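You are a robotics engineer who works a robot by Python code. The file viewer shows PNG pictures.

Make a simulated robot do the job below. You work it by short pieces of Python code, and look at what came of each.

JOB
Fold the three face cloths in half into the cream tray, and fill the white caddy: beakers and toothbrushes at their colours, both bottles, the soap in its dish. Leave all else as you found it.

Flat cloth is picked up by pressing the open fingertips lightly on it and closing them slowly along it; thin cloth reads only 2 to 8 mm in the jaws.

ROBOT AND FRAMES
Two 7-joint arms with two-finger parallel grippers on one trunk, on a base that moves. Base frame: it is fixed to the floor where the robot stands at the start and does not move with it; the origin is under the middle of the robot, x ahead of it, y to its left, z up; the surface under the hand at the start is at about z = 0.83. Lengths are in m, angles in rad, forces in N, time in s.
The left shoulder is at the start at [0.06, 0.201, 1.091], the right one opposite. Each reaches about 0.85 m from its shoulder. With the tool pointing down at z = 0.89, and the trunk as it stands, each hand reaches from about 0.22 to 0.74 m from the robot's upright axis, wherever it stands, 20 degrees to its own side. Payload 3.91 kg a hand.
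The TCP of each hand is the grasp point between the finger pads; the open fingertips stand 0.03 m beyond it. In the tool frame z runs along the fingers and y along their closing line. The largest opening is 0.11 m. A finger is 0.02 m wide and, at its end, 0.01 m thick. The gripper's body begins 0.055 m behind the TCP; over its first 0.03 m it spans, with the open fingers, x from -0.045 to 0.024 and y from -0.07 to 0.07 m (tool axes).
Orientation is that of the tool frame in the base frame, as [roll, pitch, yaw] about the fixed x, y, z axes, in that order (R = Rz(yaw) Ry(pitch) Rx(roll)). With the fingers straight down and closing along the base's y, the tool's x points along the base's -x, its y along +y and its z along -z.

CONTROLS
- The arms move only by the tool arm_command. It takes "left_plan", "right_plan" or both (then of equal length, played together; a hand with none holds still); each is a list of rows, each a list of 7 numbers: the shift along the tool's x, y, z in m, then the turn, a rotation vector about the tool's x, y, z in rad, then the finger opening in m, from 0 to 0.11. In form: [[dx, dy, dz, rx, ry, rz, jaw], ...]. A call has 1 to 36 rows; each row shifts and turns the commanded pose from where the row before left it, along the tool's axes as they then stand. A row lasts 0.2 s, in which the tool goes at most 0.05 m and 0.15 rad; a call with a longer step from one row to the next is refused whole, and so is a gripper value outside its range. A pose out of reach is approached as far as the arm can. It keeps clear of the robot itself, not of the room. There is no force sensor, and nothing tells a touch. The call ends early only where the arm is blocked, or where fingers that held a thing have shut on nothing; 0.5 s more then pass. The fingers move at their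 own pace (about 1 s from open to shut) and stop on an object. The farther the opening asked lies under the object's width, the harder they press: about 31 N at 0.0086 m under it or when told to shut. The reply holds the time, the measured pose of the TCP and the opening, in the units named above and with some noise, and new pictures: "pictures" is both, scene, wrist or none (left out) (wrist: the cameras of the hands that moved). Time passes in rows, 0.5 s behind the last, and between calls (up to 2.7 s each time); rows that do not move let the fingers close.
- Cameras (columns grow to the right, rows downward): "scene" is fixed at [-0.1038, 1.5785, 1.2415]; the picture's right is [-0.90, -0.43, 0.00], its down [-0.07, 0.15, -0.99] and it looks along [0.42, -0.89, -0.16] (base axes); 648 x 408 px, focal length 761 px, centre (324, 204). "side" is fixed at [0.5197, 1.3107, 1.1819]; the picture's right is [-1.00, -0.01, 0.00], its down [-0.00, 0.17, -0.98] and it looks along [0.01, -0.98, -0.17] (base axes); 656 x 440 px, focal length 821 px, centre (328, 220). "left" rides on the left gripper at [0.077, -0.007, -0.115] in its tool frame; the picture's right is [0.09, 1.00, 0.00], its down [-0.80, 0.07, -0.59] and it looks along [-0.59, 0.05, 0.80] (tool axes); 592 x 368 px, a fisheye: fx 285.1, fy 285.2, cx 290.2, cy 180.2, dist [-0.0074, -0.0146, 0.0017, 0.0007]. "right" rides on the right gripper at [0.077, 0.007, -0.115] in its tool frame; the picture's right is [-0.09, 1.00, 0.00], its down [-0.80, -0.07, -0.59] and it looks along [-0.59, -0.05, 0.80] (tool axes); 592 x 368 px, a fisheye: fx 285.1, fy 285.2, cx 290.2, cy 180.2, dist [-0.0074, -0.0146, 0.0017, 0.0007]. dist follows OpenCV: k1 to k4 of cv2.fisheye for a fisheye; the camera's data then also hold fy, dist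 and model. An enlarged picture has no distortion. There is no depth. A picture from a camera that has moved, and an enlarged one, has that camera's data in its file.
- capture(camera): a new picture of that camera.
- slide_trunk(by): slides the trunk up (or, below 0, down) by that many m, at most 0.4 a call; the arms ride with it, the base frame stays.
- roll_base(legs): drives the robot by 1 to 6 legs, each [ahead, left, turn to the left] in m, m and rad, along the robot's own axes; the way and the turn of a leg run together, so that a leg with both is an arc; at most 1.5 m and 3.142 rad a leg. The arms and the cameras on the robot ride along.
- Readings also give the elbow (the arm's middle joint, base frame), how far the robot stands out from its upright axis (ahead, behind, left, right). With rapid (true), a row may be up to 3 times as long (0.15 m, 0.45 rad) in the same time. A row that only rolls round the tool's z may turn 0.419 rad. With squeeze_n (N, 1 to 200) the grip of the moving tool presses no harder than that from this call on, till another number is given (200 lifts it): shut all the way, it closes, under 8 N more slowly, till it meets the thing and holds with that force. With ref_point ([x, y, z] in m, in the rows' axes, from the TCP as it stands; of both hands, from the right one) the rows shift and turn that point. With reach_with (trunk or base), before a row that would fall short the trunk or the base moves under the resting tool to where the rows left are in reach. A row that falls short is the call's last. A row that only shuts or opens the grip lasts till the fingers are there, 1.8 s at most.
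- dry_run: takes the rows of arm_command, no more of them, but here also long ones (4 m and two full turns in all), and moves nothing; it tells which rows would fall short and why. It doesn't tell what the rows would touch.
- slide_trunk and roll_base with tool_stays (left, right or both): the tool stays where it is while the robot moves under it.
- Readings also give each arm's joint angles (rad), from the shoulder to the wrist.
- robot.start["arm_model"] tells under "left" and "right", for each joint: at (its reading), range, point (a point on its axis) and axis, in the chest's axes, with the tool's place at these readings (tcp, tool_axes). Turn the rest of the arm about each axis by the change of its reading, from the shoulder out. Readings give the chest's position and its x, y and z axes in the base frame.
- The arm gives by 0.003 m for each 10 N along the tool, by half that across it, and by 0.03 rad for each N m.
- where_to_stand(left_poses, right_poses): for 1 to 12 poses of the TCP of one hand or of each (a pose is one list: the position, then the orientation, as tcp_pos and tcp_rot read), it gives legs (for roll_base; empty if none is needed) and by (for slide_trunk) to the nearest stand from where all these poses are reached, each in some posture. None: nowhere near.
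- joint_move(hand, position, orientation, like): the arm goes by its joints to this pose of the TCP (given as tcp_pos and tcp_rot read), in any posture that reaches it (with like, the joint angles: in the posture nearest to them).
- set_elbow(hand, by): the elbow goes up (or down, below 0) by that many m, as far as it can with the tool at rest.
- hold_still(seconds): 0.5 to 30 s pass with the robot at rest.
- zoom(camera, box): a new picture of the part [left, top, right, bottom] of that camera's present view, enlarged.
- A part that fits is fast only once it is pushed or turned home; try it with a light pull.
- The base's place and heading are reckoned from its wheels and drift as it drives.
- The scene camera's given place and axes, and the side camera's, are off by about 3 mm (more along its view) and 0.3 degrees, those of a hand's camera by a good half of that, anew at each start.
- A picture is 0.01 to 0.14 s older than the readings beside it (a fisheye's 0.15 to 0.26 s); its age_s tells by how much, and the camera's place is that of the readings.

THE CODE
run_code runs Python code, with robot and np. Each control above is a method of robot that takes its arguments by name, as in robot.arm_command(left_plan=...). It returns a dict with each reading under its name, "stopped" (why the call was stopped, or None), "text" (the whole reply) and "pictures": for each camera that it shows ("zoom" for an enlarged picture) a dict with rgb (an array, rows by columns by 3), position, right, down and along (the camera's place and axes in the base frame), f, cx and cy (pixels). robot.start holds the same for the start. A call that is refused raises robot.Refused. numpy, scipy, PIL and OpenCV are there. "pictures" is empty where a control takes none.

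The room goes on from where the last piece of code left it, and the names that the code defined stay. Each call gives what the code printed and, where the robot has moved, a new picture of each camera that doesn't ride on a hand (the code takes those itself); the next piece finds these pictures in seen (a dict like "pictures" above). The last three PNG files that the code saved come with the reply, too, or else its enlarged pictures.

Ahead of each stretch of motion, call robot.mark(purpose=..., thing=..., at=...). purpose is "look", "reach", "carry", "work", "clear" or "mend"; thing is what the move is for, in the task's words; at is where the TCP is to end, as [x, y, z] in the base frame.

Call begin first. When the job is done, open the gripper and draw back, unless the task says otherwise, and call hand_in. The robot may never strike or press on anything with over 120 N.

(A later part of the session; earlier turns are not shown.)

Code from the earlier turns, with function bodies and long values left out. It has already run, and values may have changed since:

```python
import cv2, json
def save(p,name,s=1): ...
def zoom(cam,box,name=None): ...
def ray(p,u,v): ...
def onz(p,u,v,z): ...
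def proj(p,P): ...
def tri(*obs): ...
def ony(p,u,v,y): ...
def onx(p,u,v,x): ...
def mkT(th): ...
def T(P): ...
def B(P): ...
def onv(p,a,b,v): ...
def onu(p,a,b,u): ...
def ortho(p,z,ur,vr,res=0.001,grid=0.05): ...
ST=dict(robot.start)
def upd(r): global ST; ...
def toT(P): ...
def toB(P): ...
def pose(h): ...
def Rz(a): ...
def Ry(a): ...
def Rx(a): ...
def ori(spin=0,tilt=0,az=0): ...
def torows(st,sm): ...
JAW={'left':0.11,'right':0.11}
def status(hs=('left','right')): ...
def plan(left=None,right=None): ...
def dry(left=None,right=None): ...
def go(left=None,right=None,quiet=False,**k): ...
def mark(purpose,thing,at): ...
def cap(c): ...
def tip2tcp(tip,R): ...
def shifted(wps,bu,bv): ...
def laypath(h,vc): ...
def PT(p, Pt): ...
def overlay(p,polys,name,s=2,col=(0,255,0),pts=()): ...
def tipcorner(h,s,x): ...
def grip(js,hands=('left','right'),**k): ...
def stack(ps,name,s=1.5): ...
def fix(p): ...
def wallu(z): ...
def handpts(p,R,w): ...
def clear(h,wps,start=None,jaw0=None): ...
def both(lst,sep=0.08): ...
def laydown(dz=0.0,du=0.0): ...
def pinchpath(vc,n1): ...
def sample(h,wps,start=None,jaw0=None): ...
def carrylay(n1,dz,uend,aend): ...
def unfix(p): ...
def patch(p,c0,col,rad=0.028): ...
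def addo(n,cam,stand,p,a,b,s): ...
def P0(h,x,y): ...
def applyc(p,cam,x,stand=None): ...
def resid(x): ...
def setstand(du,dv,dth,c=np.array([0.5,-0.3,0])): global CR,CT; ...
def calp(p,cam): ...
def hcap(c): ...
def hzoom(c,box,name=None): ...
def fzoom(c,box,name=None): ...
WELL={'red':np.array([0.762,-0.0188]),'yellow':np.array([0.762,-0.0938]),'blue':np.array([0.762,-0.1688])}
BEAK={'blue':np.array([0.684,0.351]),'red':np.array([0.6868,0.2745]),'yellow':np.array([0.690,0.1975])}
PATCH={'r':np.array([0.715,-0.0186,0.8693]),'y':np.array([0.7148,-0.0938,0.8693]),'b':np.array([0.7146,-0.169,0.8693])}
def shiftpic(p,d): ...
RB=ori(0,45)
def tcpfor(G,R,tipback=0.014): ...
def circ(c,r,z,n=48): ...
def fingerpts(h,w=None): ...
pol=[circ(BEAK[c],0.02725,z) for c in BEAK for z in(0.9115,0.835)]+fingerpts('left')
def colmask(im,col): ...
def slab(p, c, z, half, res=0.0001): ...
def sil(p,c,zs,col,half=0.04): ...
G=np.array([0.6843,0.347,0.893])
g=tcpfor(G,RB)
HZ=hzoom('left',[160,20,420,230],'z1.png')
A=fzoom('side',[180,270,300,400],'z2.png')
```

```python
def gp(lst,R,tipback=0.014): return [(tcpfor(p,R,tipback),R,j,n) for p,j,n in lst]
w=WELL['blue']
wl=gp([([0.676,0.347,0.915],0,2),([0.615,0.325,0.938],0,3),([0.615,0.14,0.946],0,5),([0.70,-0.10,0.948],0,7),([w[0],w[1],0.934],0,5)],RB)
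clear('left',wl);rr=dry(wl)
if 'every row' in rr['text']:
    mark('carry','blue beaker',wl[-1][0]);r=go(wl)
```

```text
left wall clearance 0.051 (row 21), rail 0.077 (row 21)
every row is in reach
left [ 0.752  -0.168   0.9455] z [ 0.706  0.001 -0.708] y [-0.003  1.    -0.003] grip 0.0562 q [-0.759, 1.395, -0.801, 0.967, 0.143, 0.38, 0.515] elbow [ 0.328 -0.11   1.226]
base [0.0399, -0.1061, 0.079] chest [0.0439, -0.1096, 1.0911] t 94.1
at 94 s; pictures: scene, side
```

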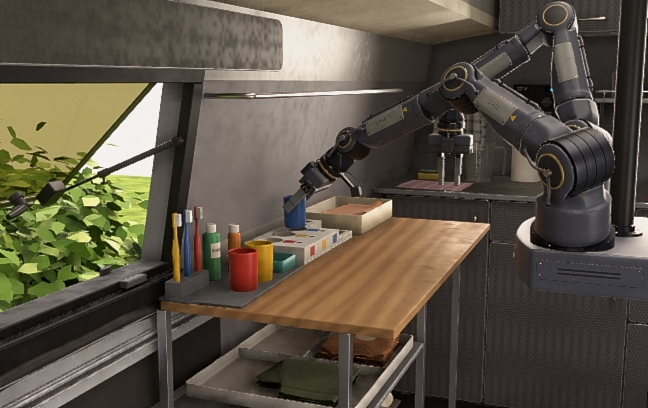

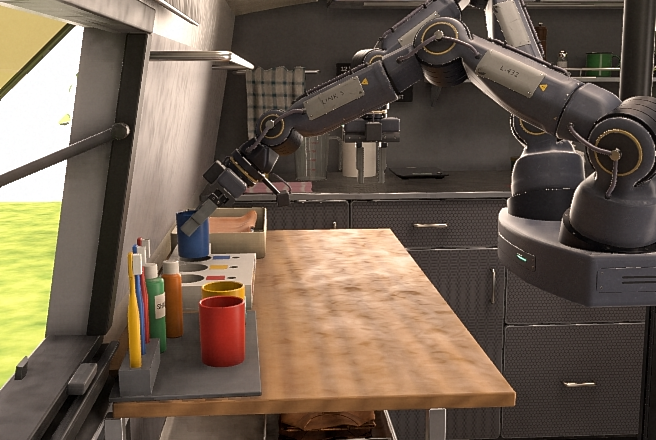

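```python
def Gnow(tipback=0.014,h='left'):
    p,R=pose(h);return p+(0.03-tipback)*R[:,2]
def wellpolys():
    return [circ(WELL[c],0.02925,0.869) for c in WELL]+[circ([0.6895,WELL[c][1]],0.0075,0.869) for c in WELL]
def checkbeaker(col):
    G=Gnow();print('G',G);zb=G[2]-0.057
    HZ=hzoom('left',[190,0,390,200]);A=fzoom('side',[160,205,270,295])
    print('hand');a=sil(HZ,G,[zb+.01,zb+.025,zb+.04],col)
    print('side');b=sil(A,G,[zb+.01,zb+.02,zb+.03],col)
    pol=wellpolys()+[circ(G,0.0265,zb)]
    overlay(HZ,pol,'z1.png',1.8);overlay(A,pol,'z2.png',2)
    H=hzoom('left',[150,0,430,200])
    for c,P0_ in PATCH.items():
        if c==col[0]:
            P,a_=patch(H,P0_,c,0.02);print('patch',c,(P-P0_)[:2],round(a_))
    return HZ,A
HZ,A=checkbeaker('blue')
```

```text
G [ 0.7633 -0.168   0.9342]
hand
  z 0.887 centre [ 0.7633 -0.1686] off -0.0006 width 0.0521
  z 0.902 centre [ 0.7633 -0.1687] off -0.0007 width 0.0537
  z 0.917 centre [ 0.7634 -0.1689] off -0.0009 width 0.0544
side
  z 0.887 centre [ 0.761  -0.1682] off -0.0023 width 0.0459
  z 0.897 centre [ 0.762  -0.1681] off -0.0013 width 0.0467
  z 0.907 centre [ 0.7626 -0.1681] off -0.0007 width 0.0487
patch b [ 0.001  -0.0012] 869
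at 94 s; pictures: z1.png, z2.png
```

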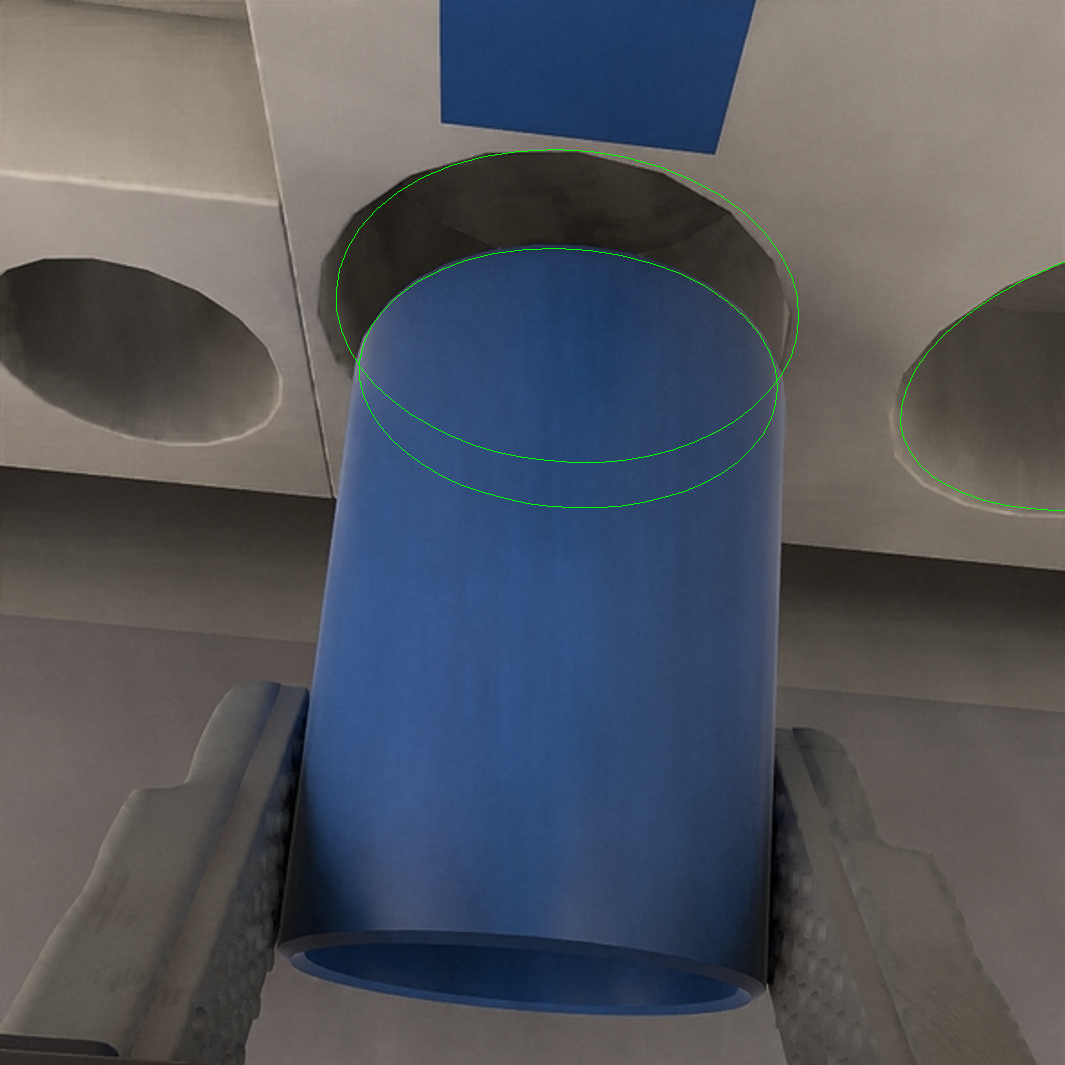

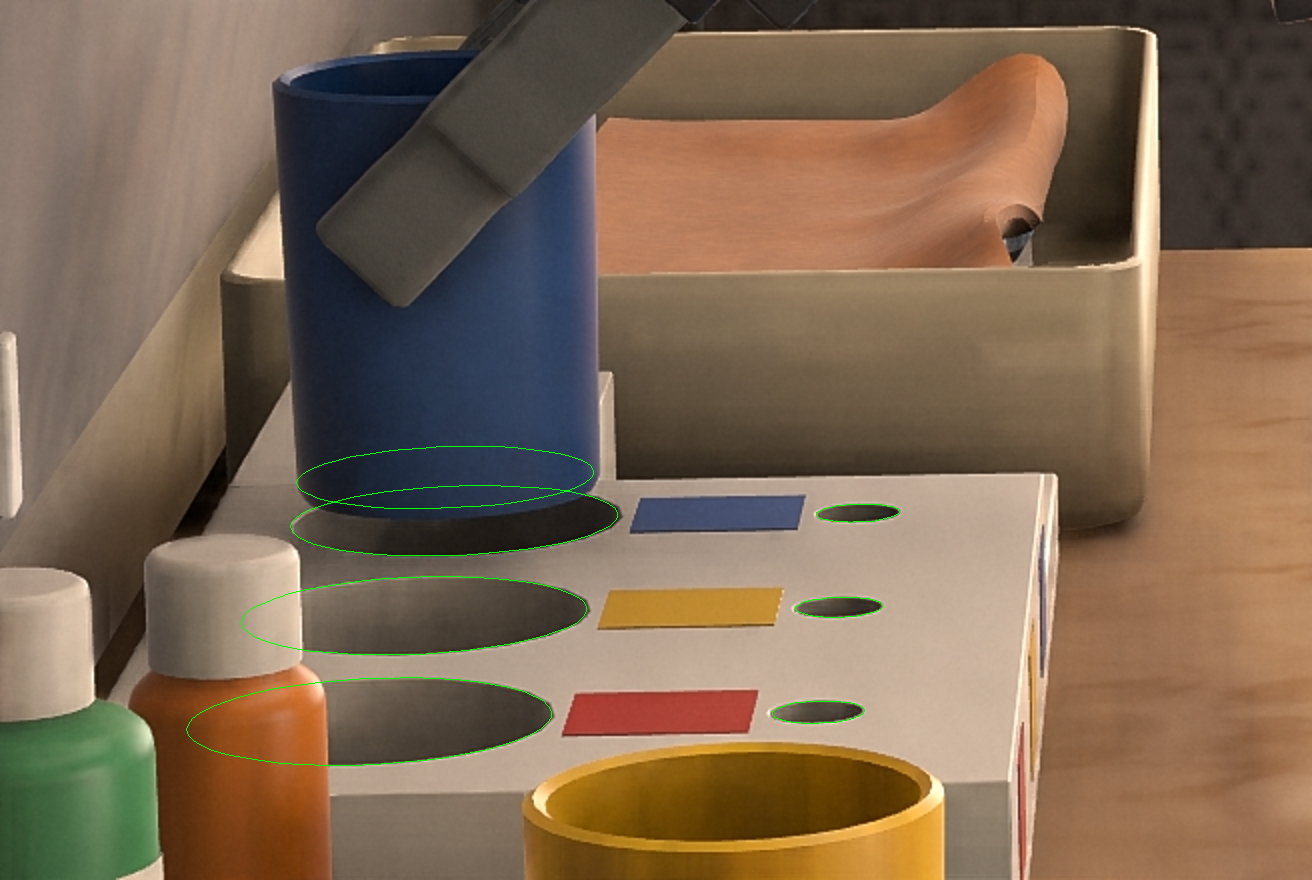

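```python
DV=-0.0015
w=WELL['blue']+[0,DV]
wl=gp([([w[0],w[1],0.929],0,2),([w[0],w[1],0.905],0,3),([w[0],w[1],0.8905],0,3)],RB)
mark('carry','blue beaker',wl[-1][0]);r=go(wl)
print(Gnow())
A=fzoom('side',[160,205,270,295]);overlay(A,wellpolys()+[circ(w,0.0275,0.9085)],'z2.png',2)
```

```text
left [ 0.7509 -0.1705  0.9042] z [ 0.708 -0.001 -0.706] y [-0.001  1.    -0.003] grip 0.0562 q [-0.744, 1.475, -0.808, 0.955, 0.152, 0.319, 0.552] elbow [ 0.335 -0.119  1.2  ]
base [0.0399, -0.1061, 0.079] chest [0.0433, -0.1095, 1.0913] t 96.0
[ 0.7623 -0.1706  0.8929]
at 96 s; pictures: scene, side, z2.png
```

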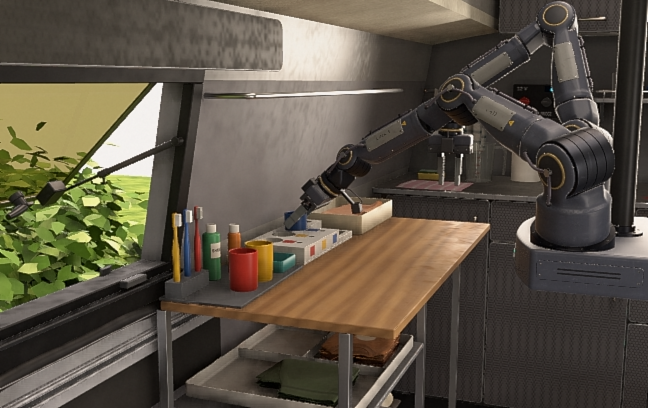

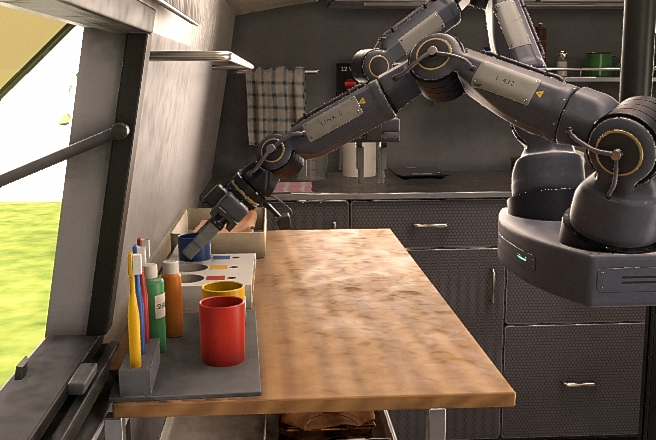

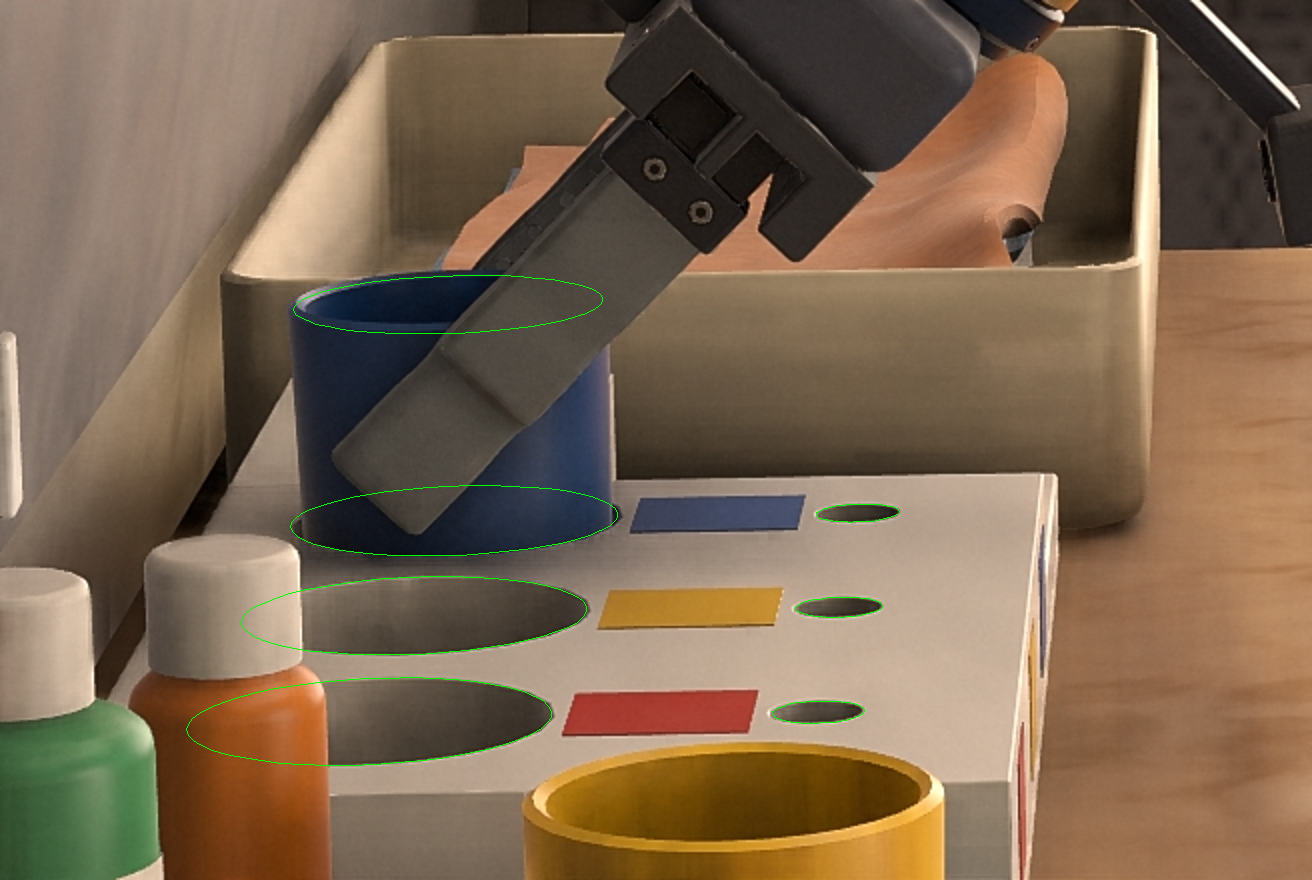

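```python
LAST={'left':(wl[-1][0],wl[-1][1])}
def plan(left=None,right=None,last=False):
    kw={}
    for h,w_ in(('left',left),('right',right)):
        if w_ is not None:
            kw[h+'_plan']=torows(*sample(h,w_,LAST[h] if last else None));a=np.array(kw[h+'_plan'])
            m=np.linalg.norm(a[:,:3],axis=1).max();r=np.linalg.norm(a[:,3:6],axis=1).max()
            if m>0.05 or r>0.15: print('STEP',h,m,r)
    return kw
def dry(left=None,right=None,last=False):
    r=robot.dry_run(**plan(left,right,last));print(r['text']);return 'every row' in r['text']
def go(left=None,right=None,last=False,**k):
    kw=plan(left,right,last);r=upd(robot.arm_command(**kw,**k))
    for h,w_ in(('left',left),('right',right)):
        if w_ is not None:
            JAW[h]=kw[h+'_plan'][-1][6];LAST[h]=(np.array(w_[-1][0],float),w_[-1][1])
    if r['stopped']: print('STOPPED',r['stopped'],r['text'])
    status([h for h in('left','right') if h+'_plan' in kw])
    return r
def release(j,h='left'):
    return grip([j],(h,))
g0=pose('left')[0]
mark('clear','blue beaker',g0-0.06*RB[:,2])
release(0.064)
G=np.array([0.690,0.1935,0.893]);g=tcpfor(G,RB)
wl=[(g0-0.03*RB[:,2]+[0,0,.002],RB,0.064,2),(g0-0.075*RB[:,2]+[0,0.005,0],RB,0.064,2),([0.64,0.03,0.968],RB,0.064,6),(g-0.055*RB[:,2],RB,0.064,5)]
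if dry(wl,last=True):
    mark('reach','yellow beaker',wl[-1][0]);r=go(wl,last=True)
```

```text
left [ 0.7504 -0.1706  0.9014] z [ 0.707  0.001 -0.707] y [-0.003  1.    -0.001] grip 0.0642 q [-0.745, 1.478, -0.808, 0.96, 0.152, 0.314, 0.553] elbow [ 0.335 -0.12   1.199]
base [0.0399, -0.1061, 0.079] chest [0.0439, -0.1096, 1.0911] t 97.0
every row is in reach
left [0.6404 0.1926 0.9434] z [ 0.707  0.001 -0.707] y [-0.003  1.    -0.001] grip 0.0642 q [0.066, 0.681, -0.244, 1.737, -0.436, -0.115, 0.12] elbow [0.299 0.188 1.333]
base [0.0399, -0.1061, 0.079] chest [0.0436, -0.1084, 1.0911] t 101.2
at 101 s; pictures: scene, side
```

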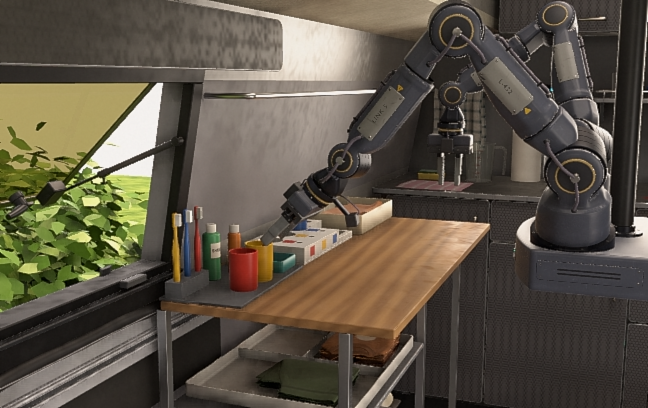

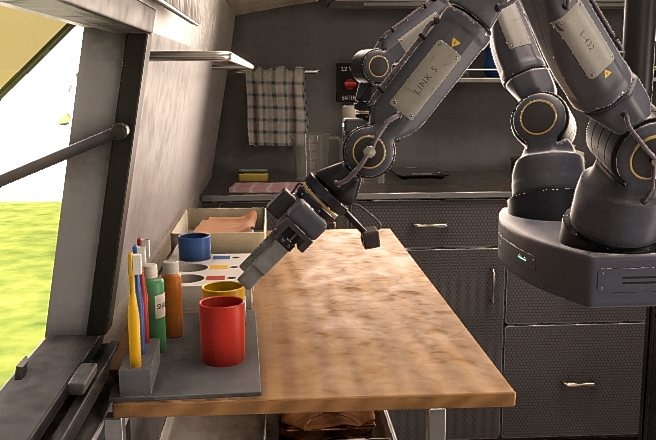

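```python
HZ=hzoom('left',[160,20,420,230])
print('hand');a=sil(HZ,[0.690,0.1935],[0.85,0.87,0.89],'yellow')
pol=[circ([0.690,0.1935],r_,z) for r_,z in((0.028,0.9105),(0.0265,0.837))]+fingerpts('left')
overlay(HZ,pol,'z1.png',1.6)
A=fzoom('side',[160,225,300,370]);overlay(A,pol,'z2.png',2)
```

```text
hand
  z 0.850 centre [0.6901 0.1923] off -0.0012 width 0.0534
  z 0.870 centre [0.6901 0.1924] off -0.0011 width 0.0543
  z 0.890 centre [0.69   0.1924] off -0.0011 width 0.0571
at 101 s; pictures: z1.png, z2.png
```

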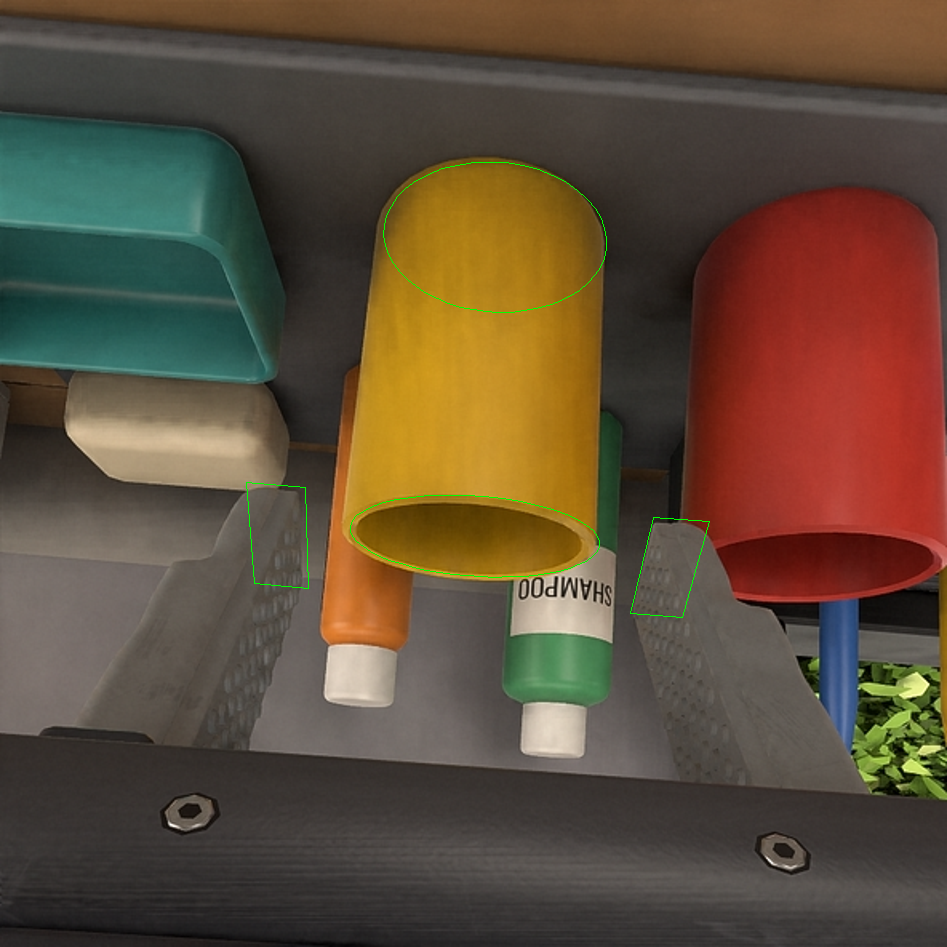

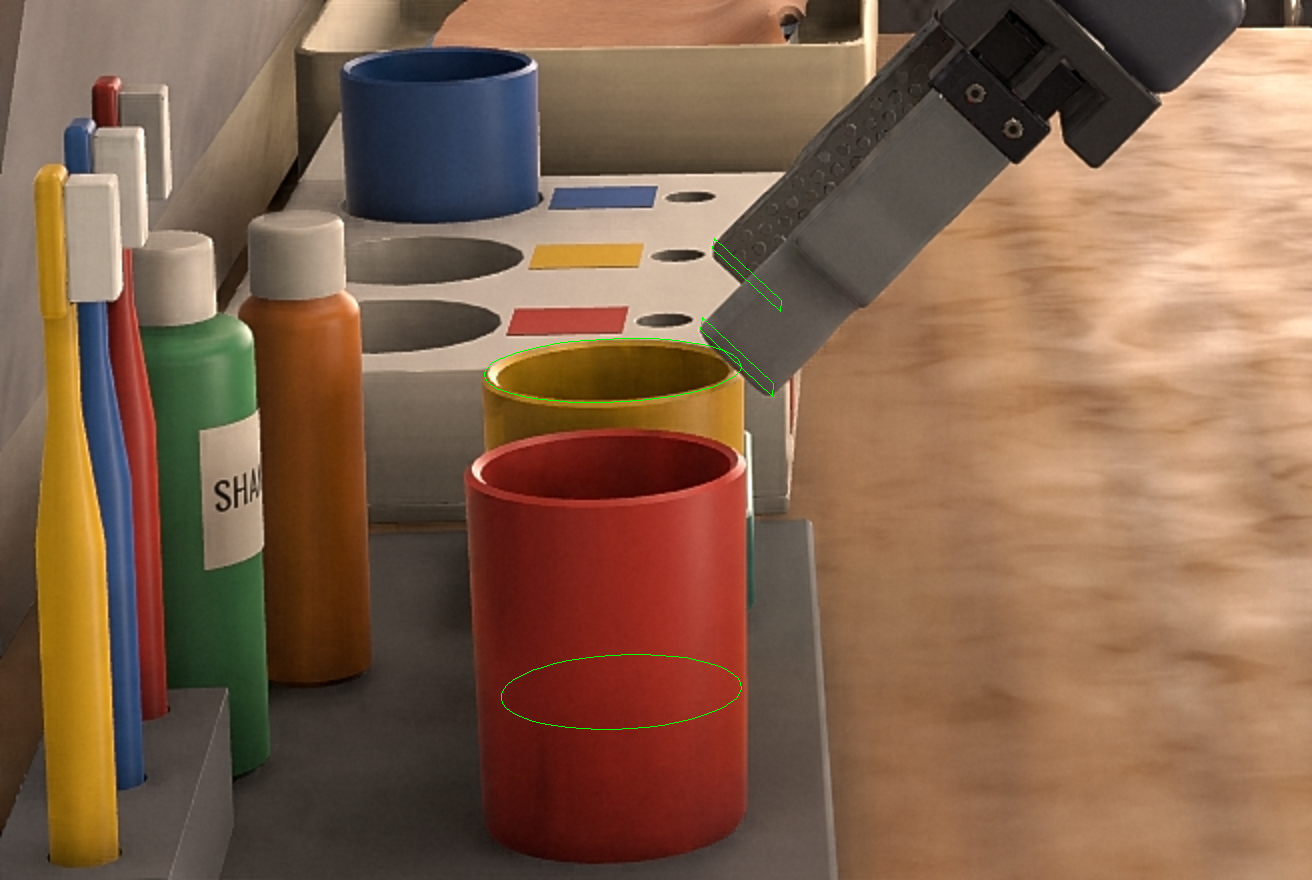

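```python
G=np.array([0.6898,0.1925,0.893]);g=tcpfor(G,RB)
mark('reach','yellow beaker',g)
r=go([(g-0.03*RB[:,2],RB,0.064,2),(g,RB,0.064,3)])
r=grip([0.0],('left',),squeeze_n=12)
if 0.053<ST['left_grip_width']<0.059:
    w=WELL['yellow']+[0,DV]
    wl=gp([([0.687,0.191,0.915],0,2),([0.685,0.155,0.942],0,2),([0.715,0.0,0.948],0,5),([w[0],w[1],0.934],0,4)],RB)
    if dry(wl):
        mark('carry','yellow beaker',wl[-1][0]);r=go(wl)
```

```text
left [0.6783 0.1929 0.9054] z [ 0.71  -0.001 -0.705] y [0.003 1.    0.001] grip 0.0642 q [0.115, 0.836, -0.206, 1.576, -0.442, -0.115, 0.122] elbow [0.336 0.189 1.295]
base [0.0399, -0.1061, 0.079] chest [0.0437, -0.1084, 1.0911] t 103.1
left [0.6779 0.193  0.9055] z [ 0.707 -0.002 -0.707] y [0.004 1.    0.001] grip 0.0562 q [0.115, 0.834, -0.206, 1.576, -0.442, -0.112, 0.122] elbow [0.335 0.189 1.295]
base [0.0399, -0.1061, 0.079] chest [0.0435, -0.1083, 1.0912] t 104.1
every row is in reach
left [ 0.7513 -0.0956  0.9439] z [ 0.707 -0.002 -0.707] y [0.004 1.    0.001] grip 0.0562 q [-0.648, 1.248, -0.675, 1.145, -0.023, 0.236, 0.468] elbow [ 0.343 -0.06   1.258]
base [0.0399, -0.1061, 0.079] chest [0.044, -0.1094, 1.0911] t 107.7
at 108 s; pictures: scene, side
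```

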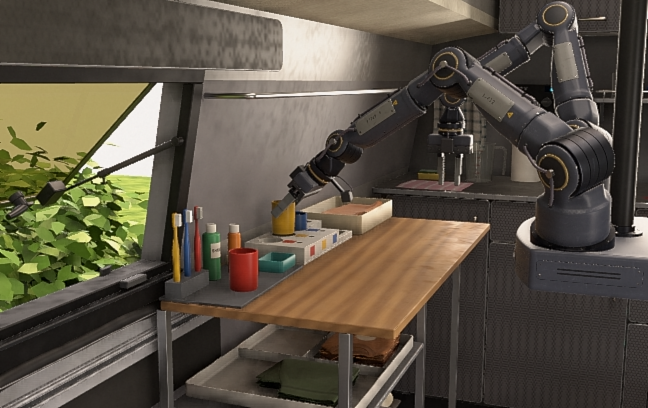

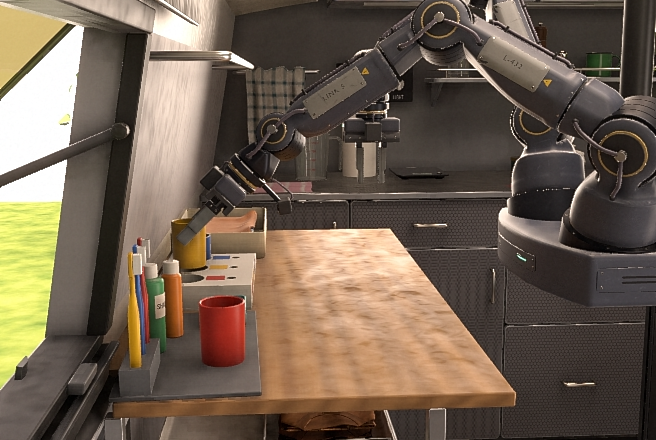

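```python
HZ,A=checkbeaker('yellow')
```

```text
G [ 0.7626 -0.0956  0.9326]
hand
  z 0.886 centre [ 0.7626 -0.0956] off 0.0000 width 0.0500
  z 0.901 centre [ 0.7626 -0.0957] off -0.0001 width 0.0512
  z 0.916 centre [ 0.7626 -0.0963] off -0.0007 width 0.0531
side
  z 0.886 centre [ 0.7602 -0.0958] off -0.0024 width 0.0436
  z 0.896 centre [ 0.7615 -0.0957] off -0.0011 width 0.0466
  z 0.906 centre [ 0.7619 -0.0957] off -0.0006 width 0.0493
patch y [ 0.0012 -0.0021] 876
at 108 s; pictures: z1.png, z2.png
```

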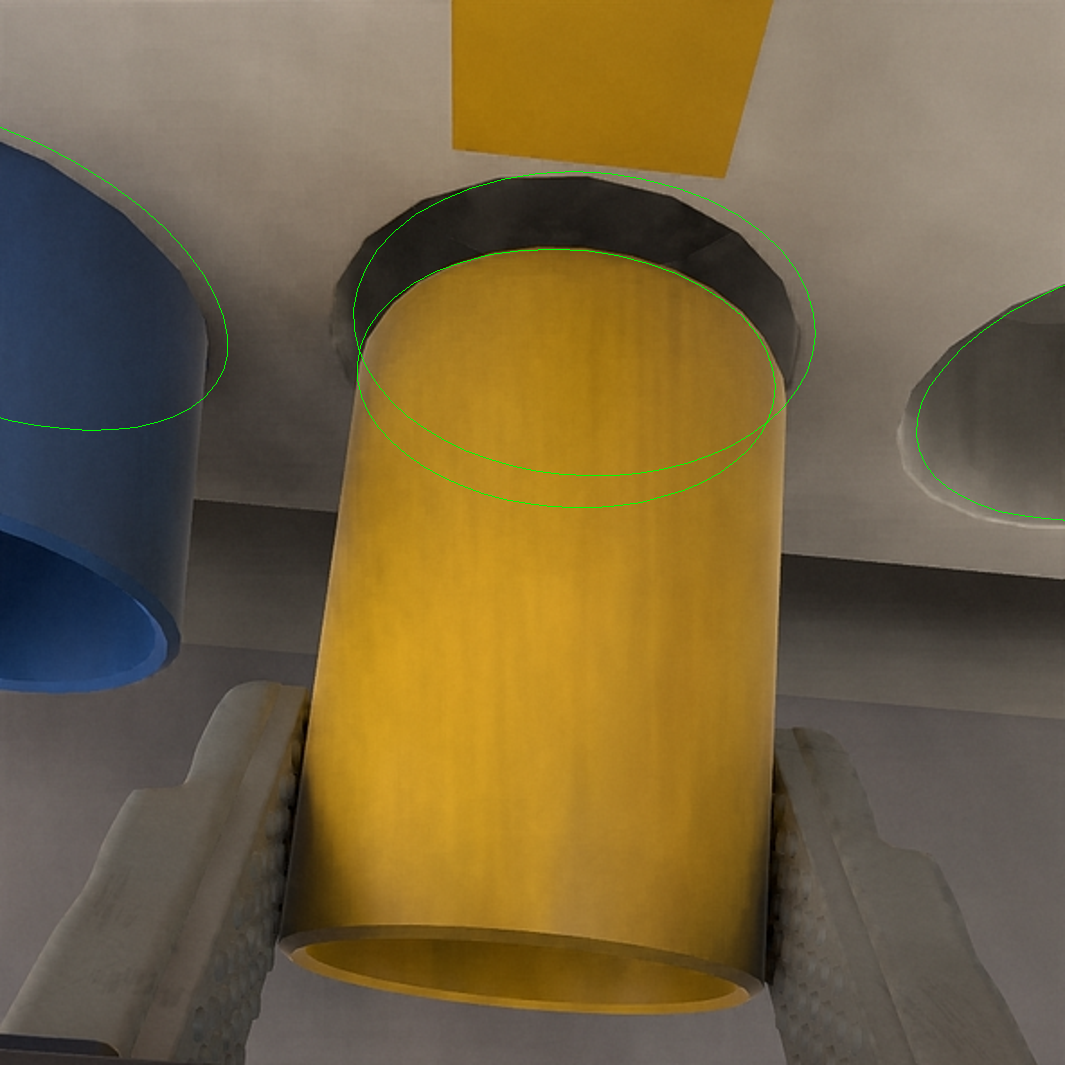

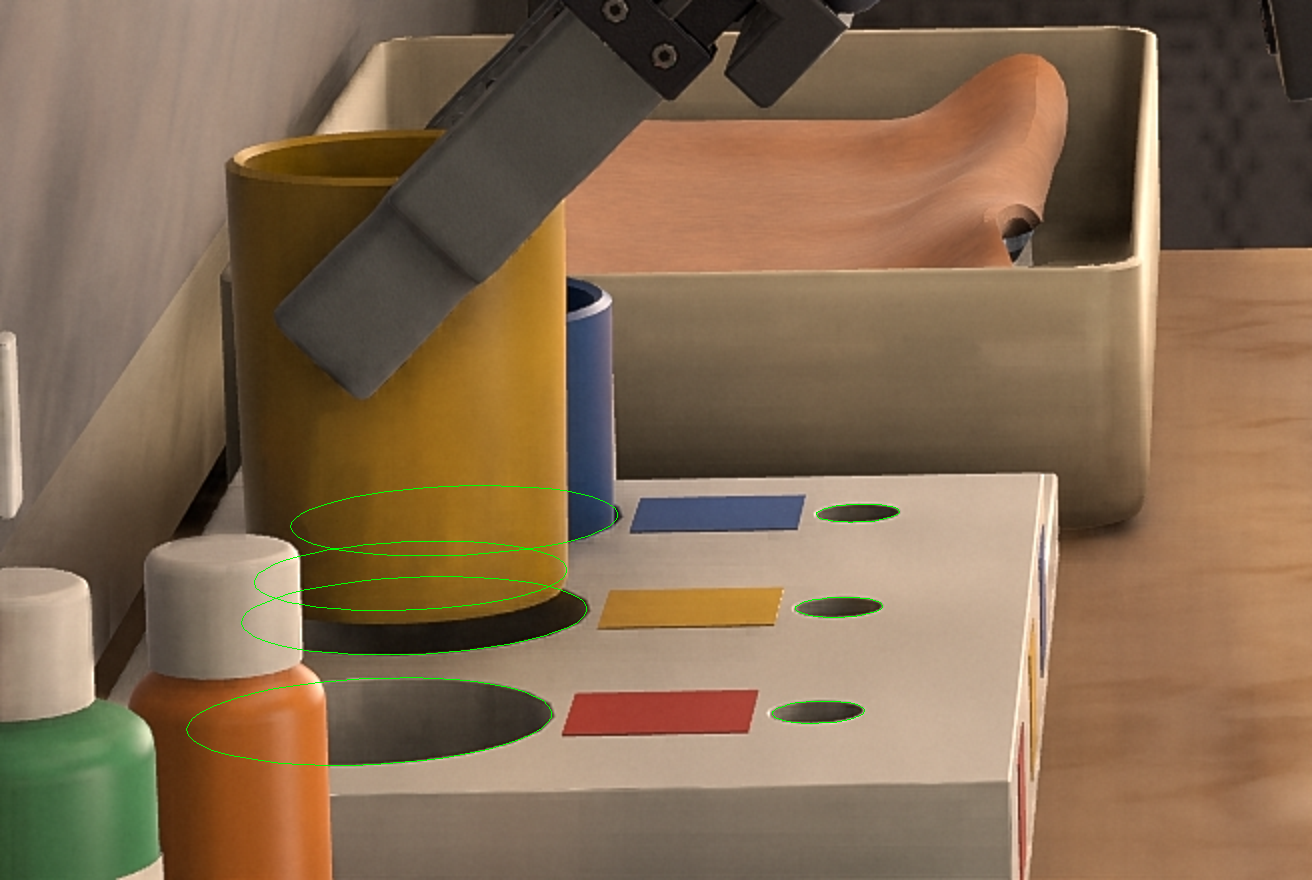

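```python
w=[0.7614,-0.0961]
wl=gp([([w[0],w[1],0.928],0,2),([w[0],w[1],0.905],0,3),([w[0],w[1],0.8925],0,3)],RB)
mark('carry','yellow beaker',wl[-1][0]);r=go(wl)
print(Gnow())
A=fzoom('side',[160,205,270,295]);overlay(A,wellpolys(),'z2.png',1)
if Gnow()[2]<0.896:
    g0=pose('left')[0]
    mark('clear','yellow beaker',g0-0.06*RB[:,2])
    release(0.062)
    G=np.array([0.6868,0.270,0.893]);g=tcpfor(G,RB)
    wl=[(g0-0.03*RB[:,2]+[0,0,.002],RB,0.062,2),(g0-0.075*RB[:,2]+[0,0.005,0],RB,0.062,2),([0.635,0.10,0.968],RB,0.066,6),(g-0.055*RB[:,2],RB,0.066,5)]
    if dry(wl,last=True):
        mark('reach','red beaker',wl[-1][0]);r=go(wl,last=True)
```

```text
left [ 0.7504 -0.096   0.9048] z [ 0.707  0.004 -0.707] y [-0.005  1.     0.001] grip 0.0562 q [-0.635, 1.33, -0.691, 1.136, -0.005, 0.176, 0.503] elbow [ 0.351 -0.071  1.234]
base [0.0399, -0.1061, 0.079] chest [0.044, -0.1094, 1.0911] t 109.6
[ 0.7617 -0.0959  0.8935]
left [ 0.7499 -0.0962  0.9037] z [ 0.706  0.006 -0.708] y [-0.007  1.     0.003] grip 0.0621 q [-0.637, 1.332, -0.693, 1.138, -0.005, 0.176, 0.504] elbow [ 0.351 -0.072  1.233]
base [0.0399, -0.1061, 0.079] chest [0.0439, -0.1094, 1.0911] t 110.3
every row is in reach
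left [0.6352 0.2703 0.944 ] z [ 0.707  0.004 -0.707] y [-0.004  1.     0.003] grip 0.0651 q [0.494, 0.653, 0.12, 1.648, -0.682, 0.0, 0.106] elbow [0.268 0.267 1.31 ]
base [0.0399, -0.1061, 0.079] chest [0.0435, -0.1082, 1.0911] t 113.9
at 114 s; pictures: scene, side, z2.png
```

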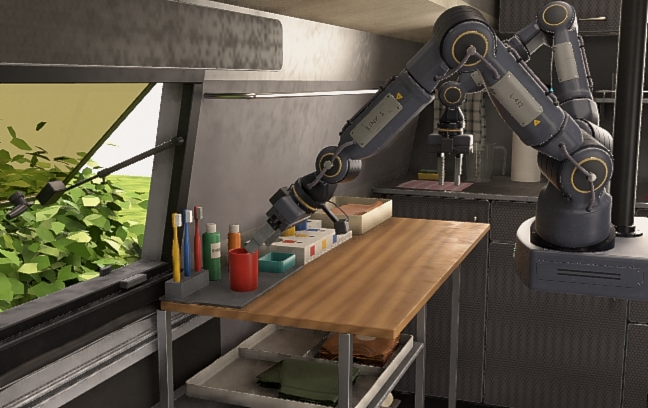

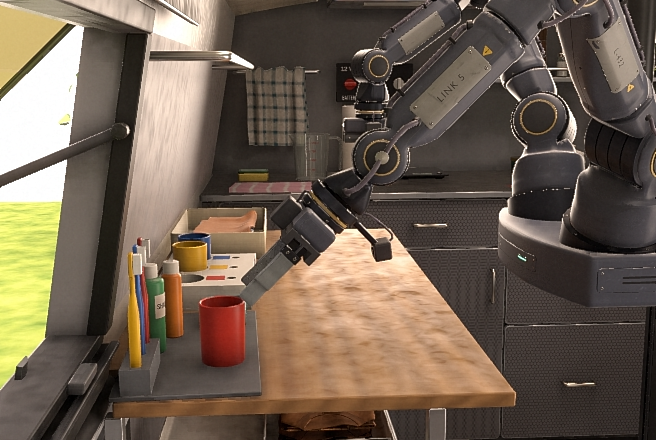

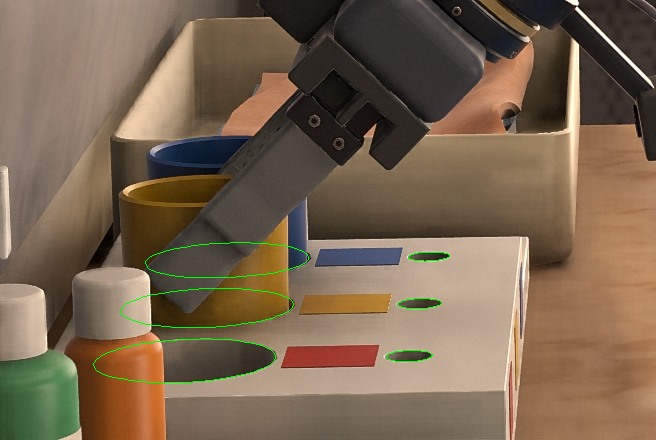

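```python
HZ=hzoom('left',[160,20,420,230])
print('hand');a=sil(HZ,[0.6868,0.270],[0.85,0.87,0.89],'red')
pol=[circ([0.6868,0.270],r_,z) for r_,z in((0.028,0.9105),(0.0265,0.837))]+fingerpts('left')
overlay(HZ,pol,'z1.png',1.6)
A=fzoom('side',[160,225,300,370]);overlay(A,pol,'z2.png',2)
```

```text
hand
  z 0.850 centre [0.6868 0.2701] off 0.0002 width 0.0537
  z 0.870 centre [0.6868 0.27  ] off 0.0001 width 0.0547
  z 0.890 centre [0.6868 0.27  ] off -0.0000 width 0.0553
at 114 s; pictures: z1.png, z2.png
```

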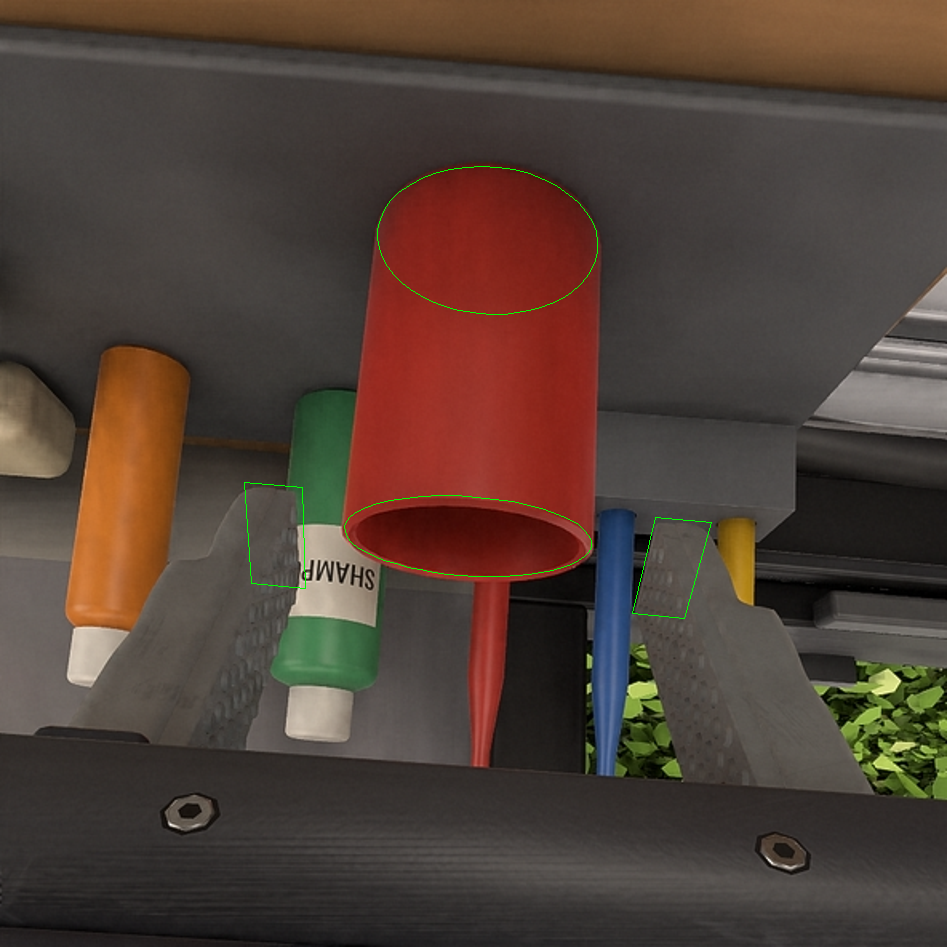

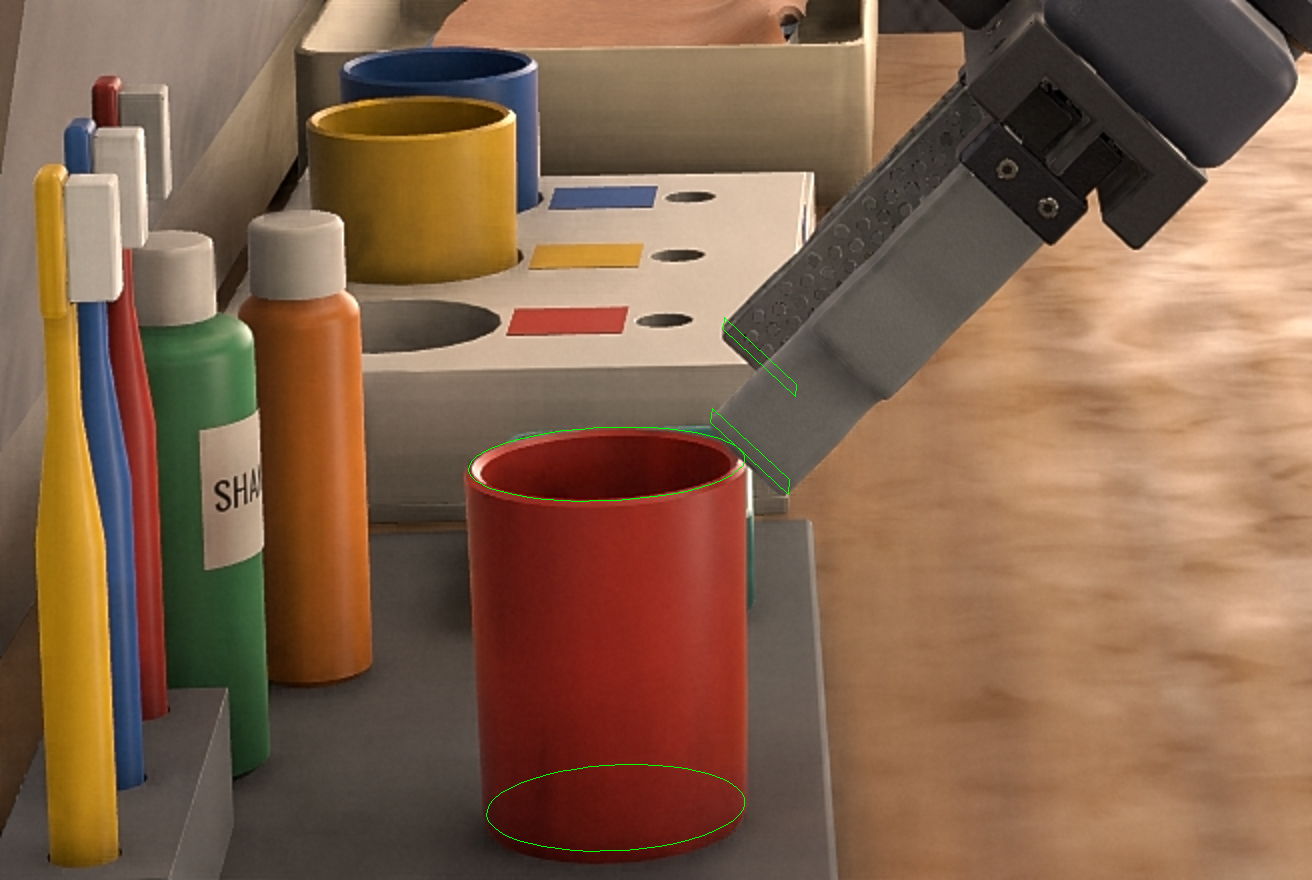

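```python
HZred=HZ
G=np.array([0.6868,0.270,0.893]);g=tcpfor(G,RB)
mark('reach','red beaker',g)
r=go([(g-0.03*RB[:,2],RB,0.065,2),(g,RB,0.065,3)])
r=grip([0.0],('left',),squeeze_n=12)
if 0.053<ST['left_grip_width']<0.059:
    w=[0.7612,-0.0215]
    wl=gp([([0.685,0.268,0.915],0,2),([0.683,0.225,0.942],0,2),([0.712,0.07,0.948],0,5),([w[0],w[1],0.935],0,4)],RB)
    if dry(wl):
        mark('carry','red beaker',wl[-1][0]);r=go(wl)
```

```text
left [0.6759 0.2693 0.9042] z [ 0.707  0.005 -0.707] y [-0.005  1.     0.003] grip 0.0651 q [0.461, 0.819, 0.096, 1.48, -0.674, 0.002, 0.103] elbow [0.308 0.266 1.271]
base [0.0399, -0.1061, 0.079] chest [0.0436, -0.1081, 1.0911] t 115.9
left [0.6752 0.2697 0.904 ] z [ 0.711 -0.001 -0.703] y [ 0.001  1.    -0.   ] grip 0.0562 q [0.478, 0.819, 0.113, 1.482, -0.682, -0.003, 0.096] elbow [0.306 0.271 1.269]
base [0.0399, -0.1061, 0.079] chest [0.0436, -0.1082, 1.0911] t 117.2
every row is in reach
left [ 0.7514 -0.0229  0.9456] z [ 0.705 -0.004 -0.709] y [ 0.001  1.    -0.004] grip 0.0562 q [-0.466, 1.105, -0.504, 1.246, -0.386, 0.168, 0.599] elbow [0.357 0.009 1.28 ]
base [0.0399, -0.1061, 0.079] chest [0.044, -0.1091, 1.0908] t 120.2
at 120 s; pictures: scene, side
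```

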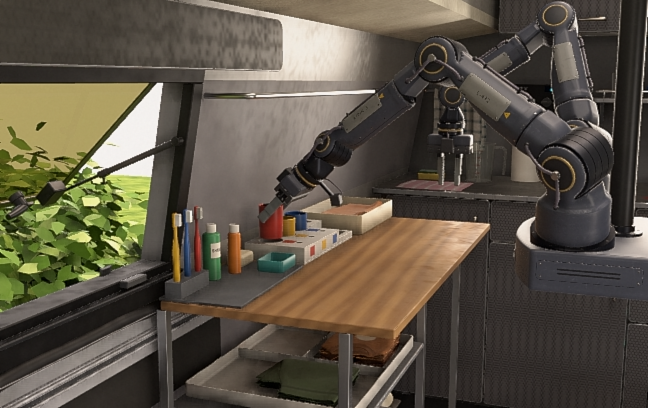

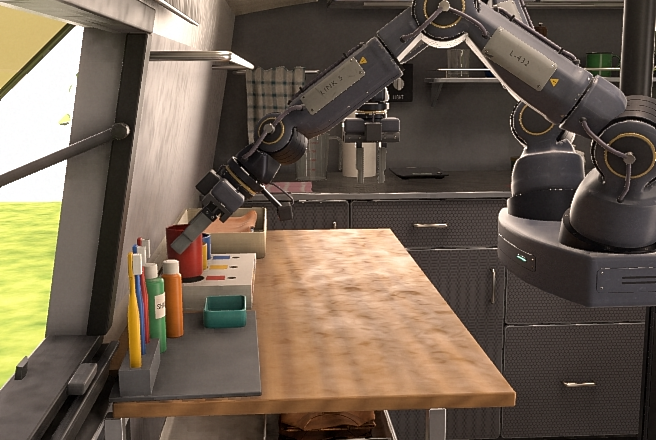

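```python
HZ,A=checkbeaker('red')
```

```text
G [ 0.7627 -0.0229  0.9342]
hand
  z 0.887 centre [ 0.7627 -0.0227] off 0.0003 width 0.0515
  z 0.902 centre [ 0.7627 -0.0229] off 0.0000 width 0.0523
  z 0.917 centre [ 0.7627 -0.0233] off -0.0004 width 0.0535
side
  z 0.887 centre [ 0.7552 -0.0238] off -0.0076 width 0.0344
  z 0.897 centre [ 0.7553 -0.0238] off -0.0074 width 0.0353
  z 0.907 centre [ 0.7618 -0.023 ] off -0.0009 width 0.0496
patch r [ 0.0015 -0.0056] 847
at 120 s; pictures: z1.png, z2.png
```

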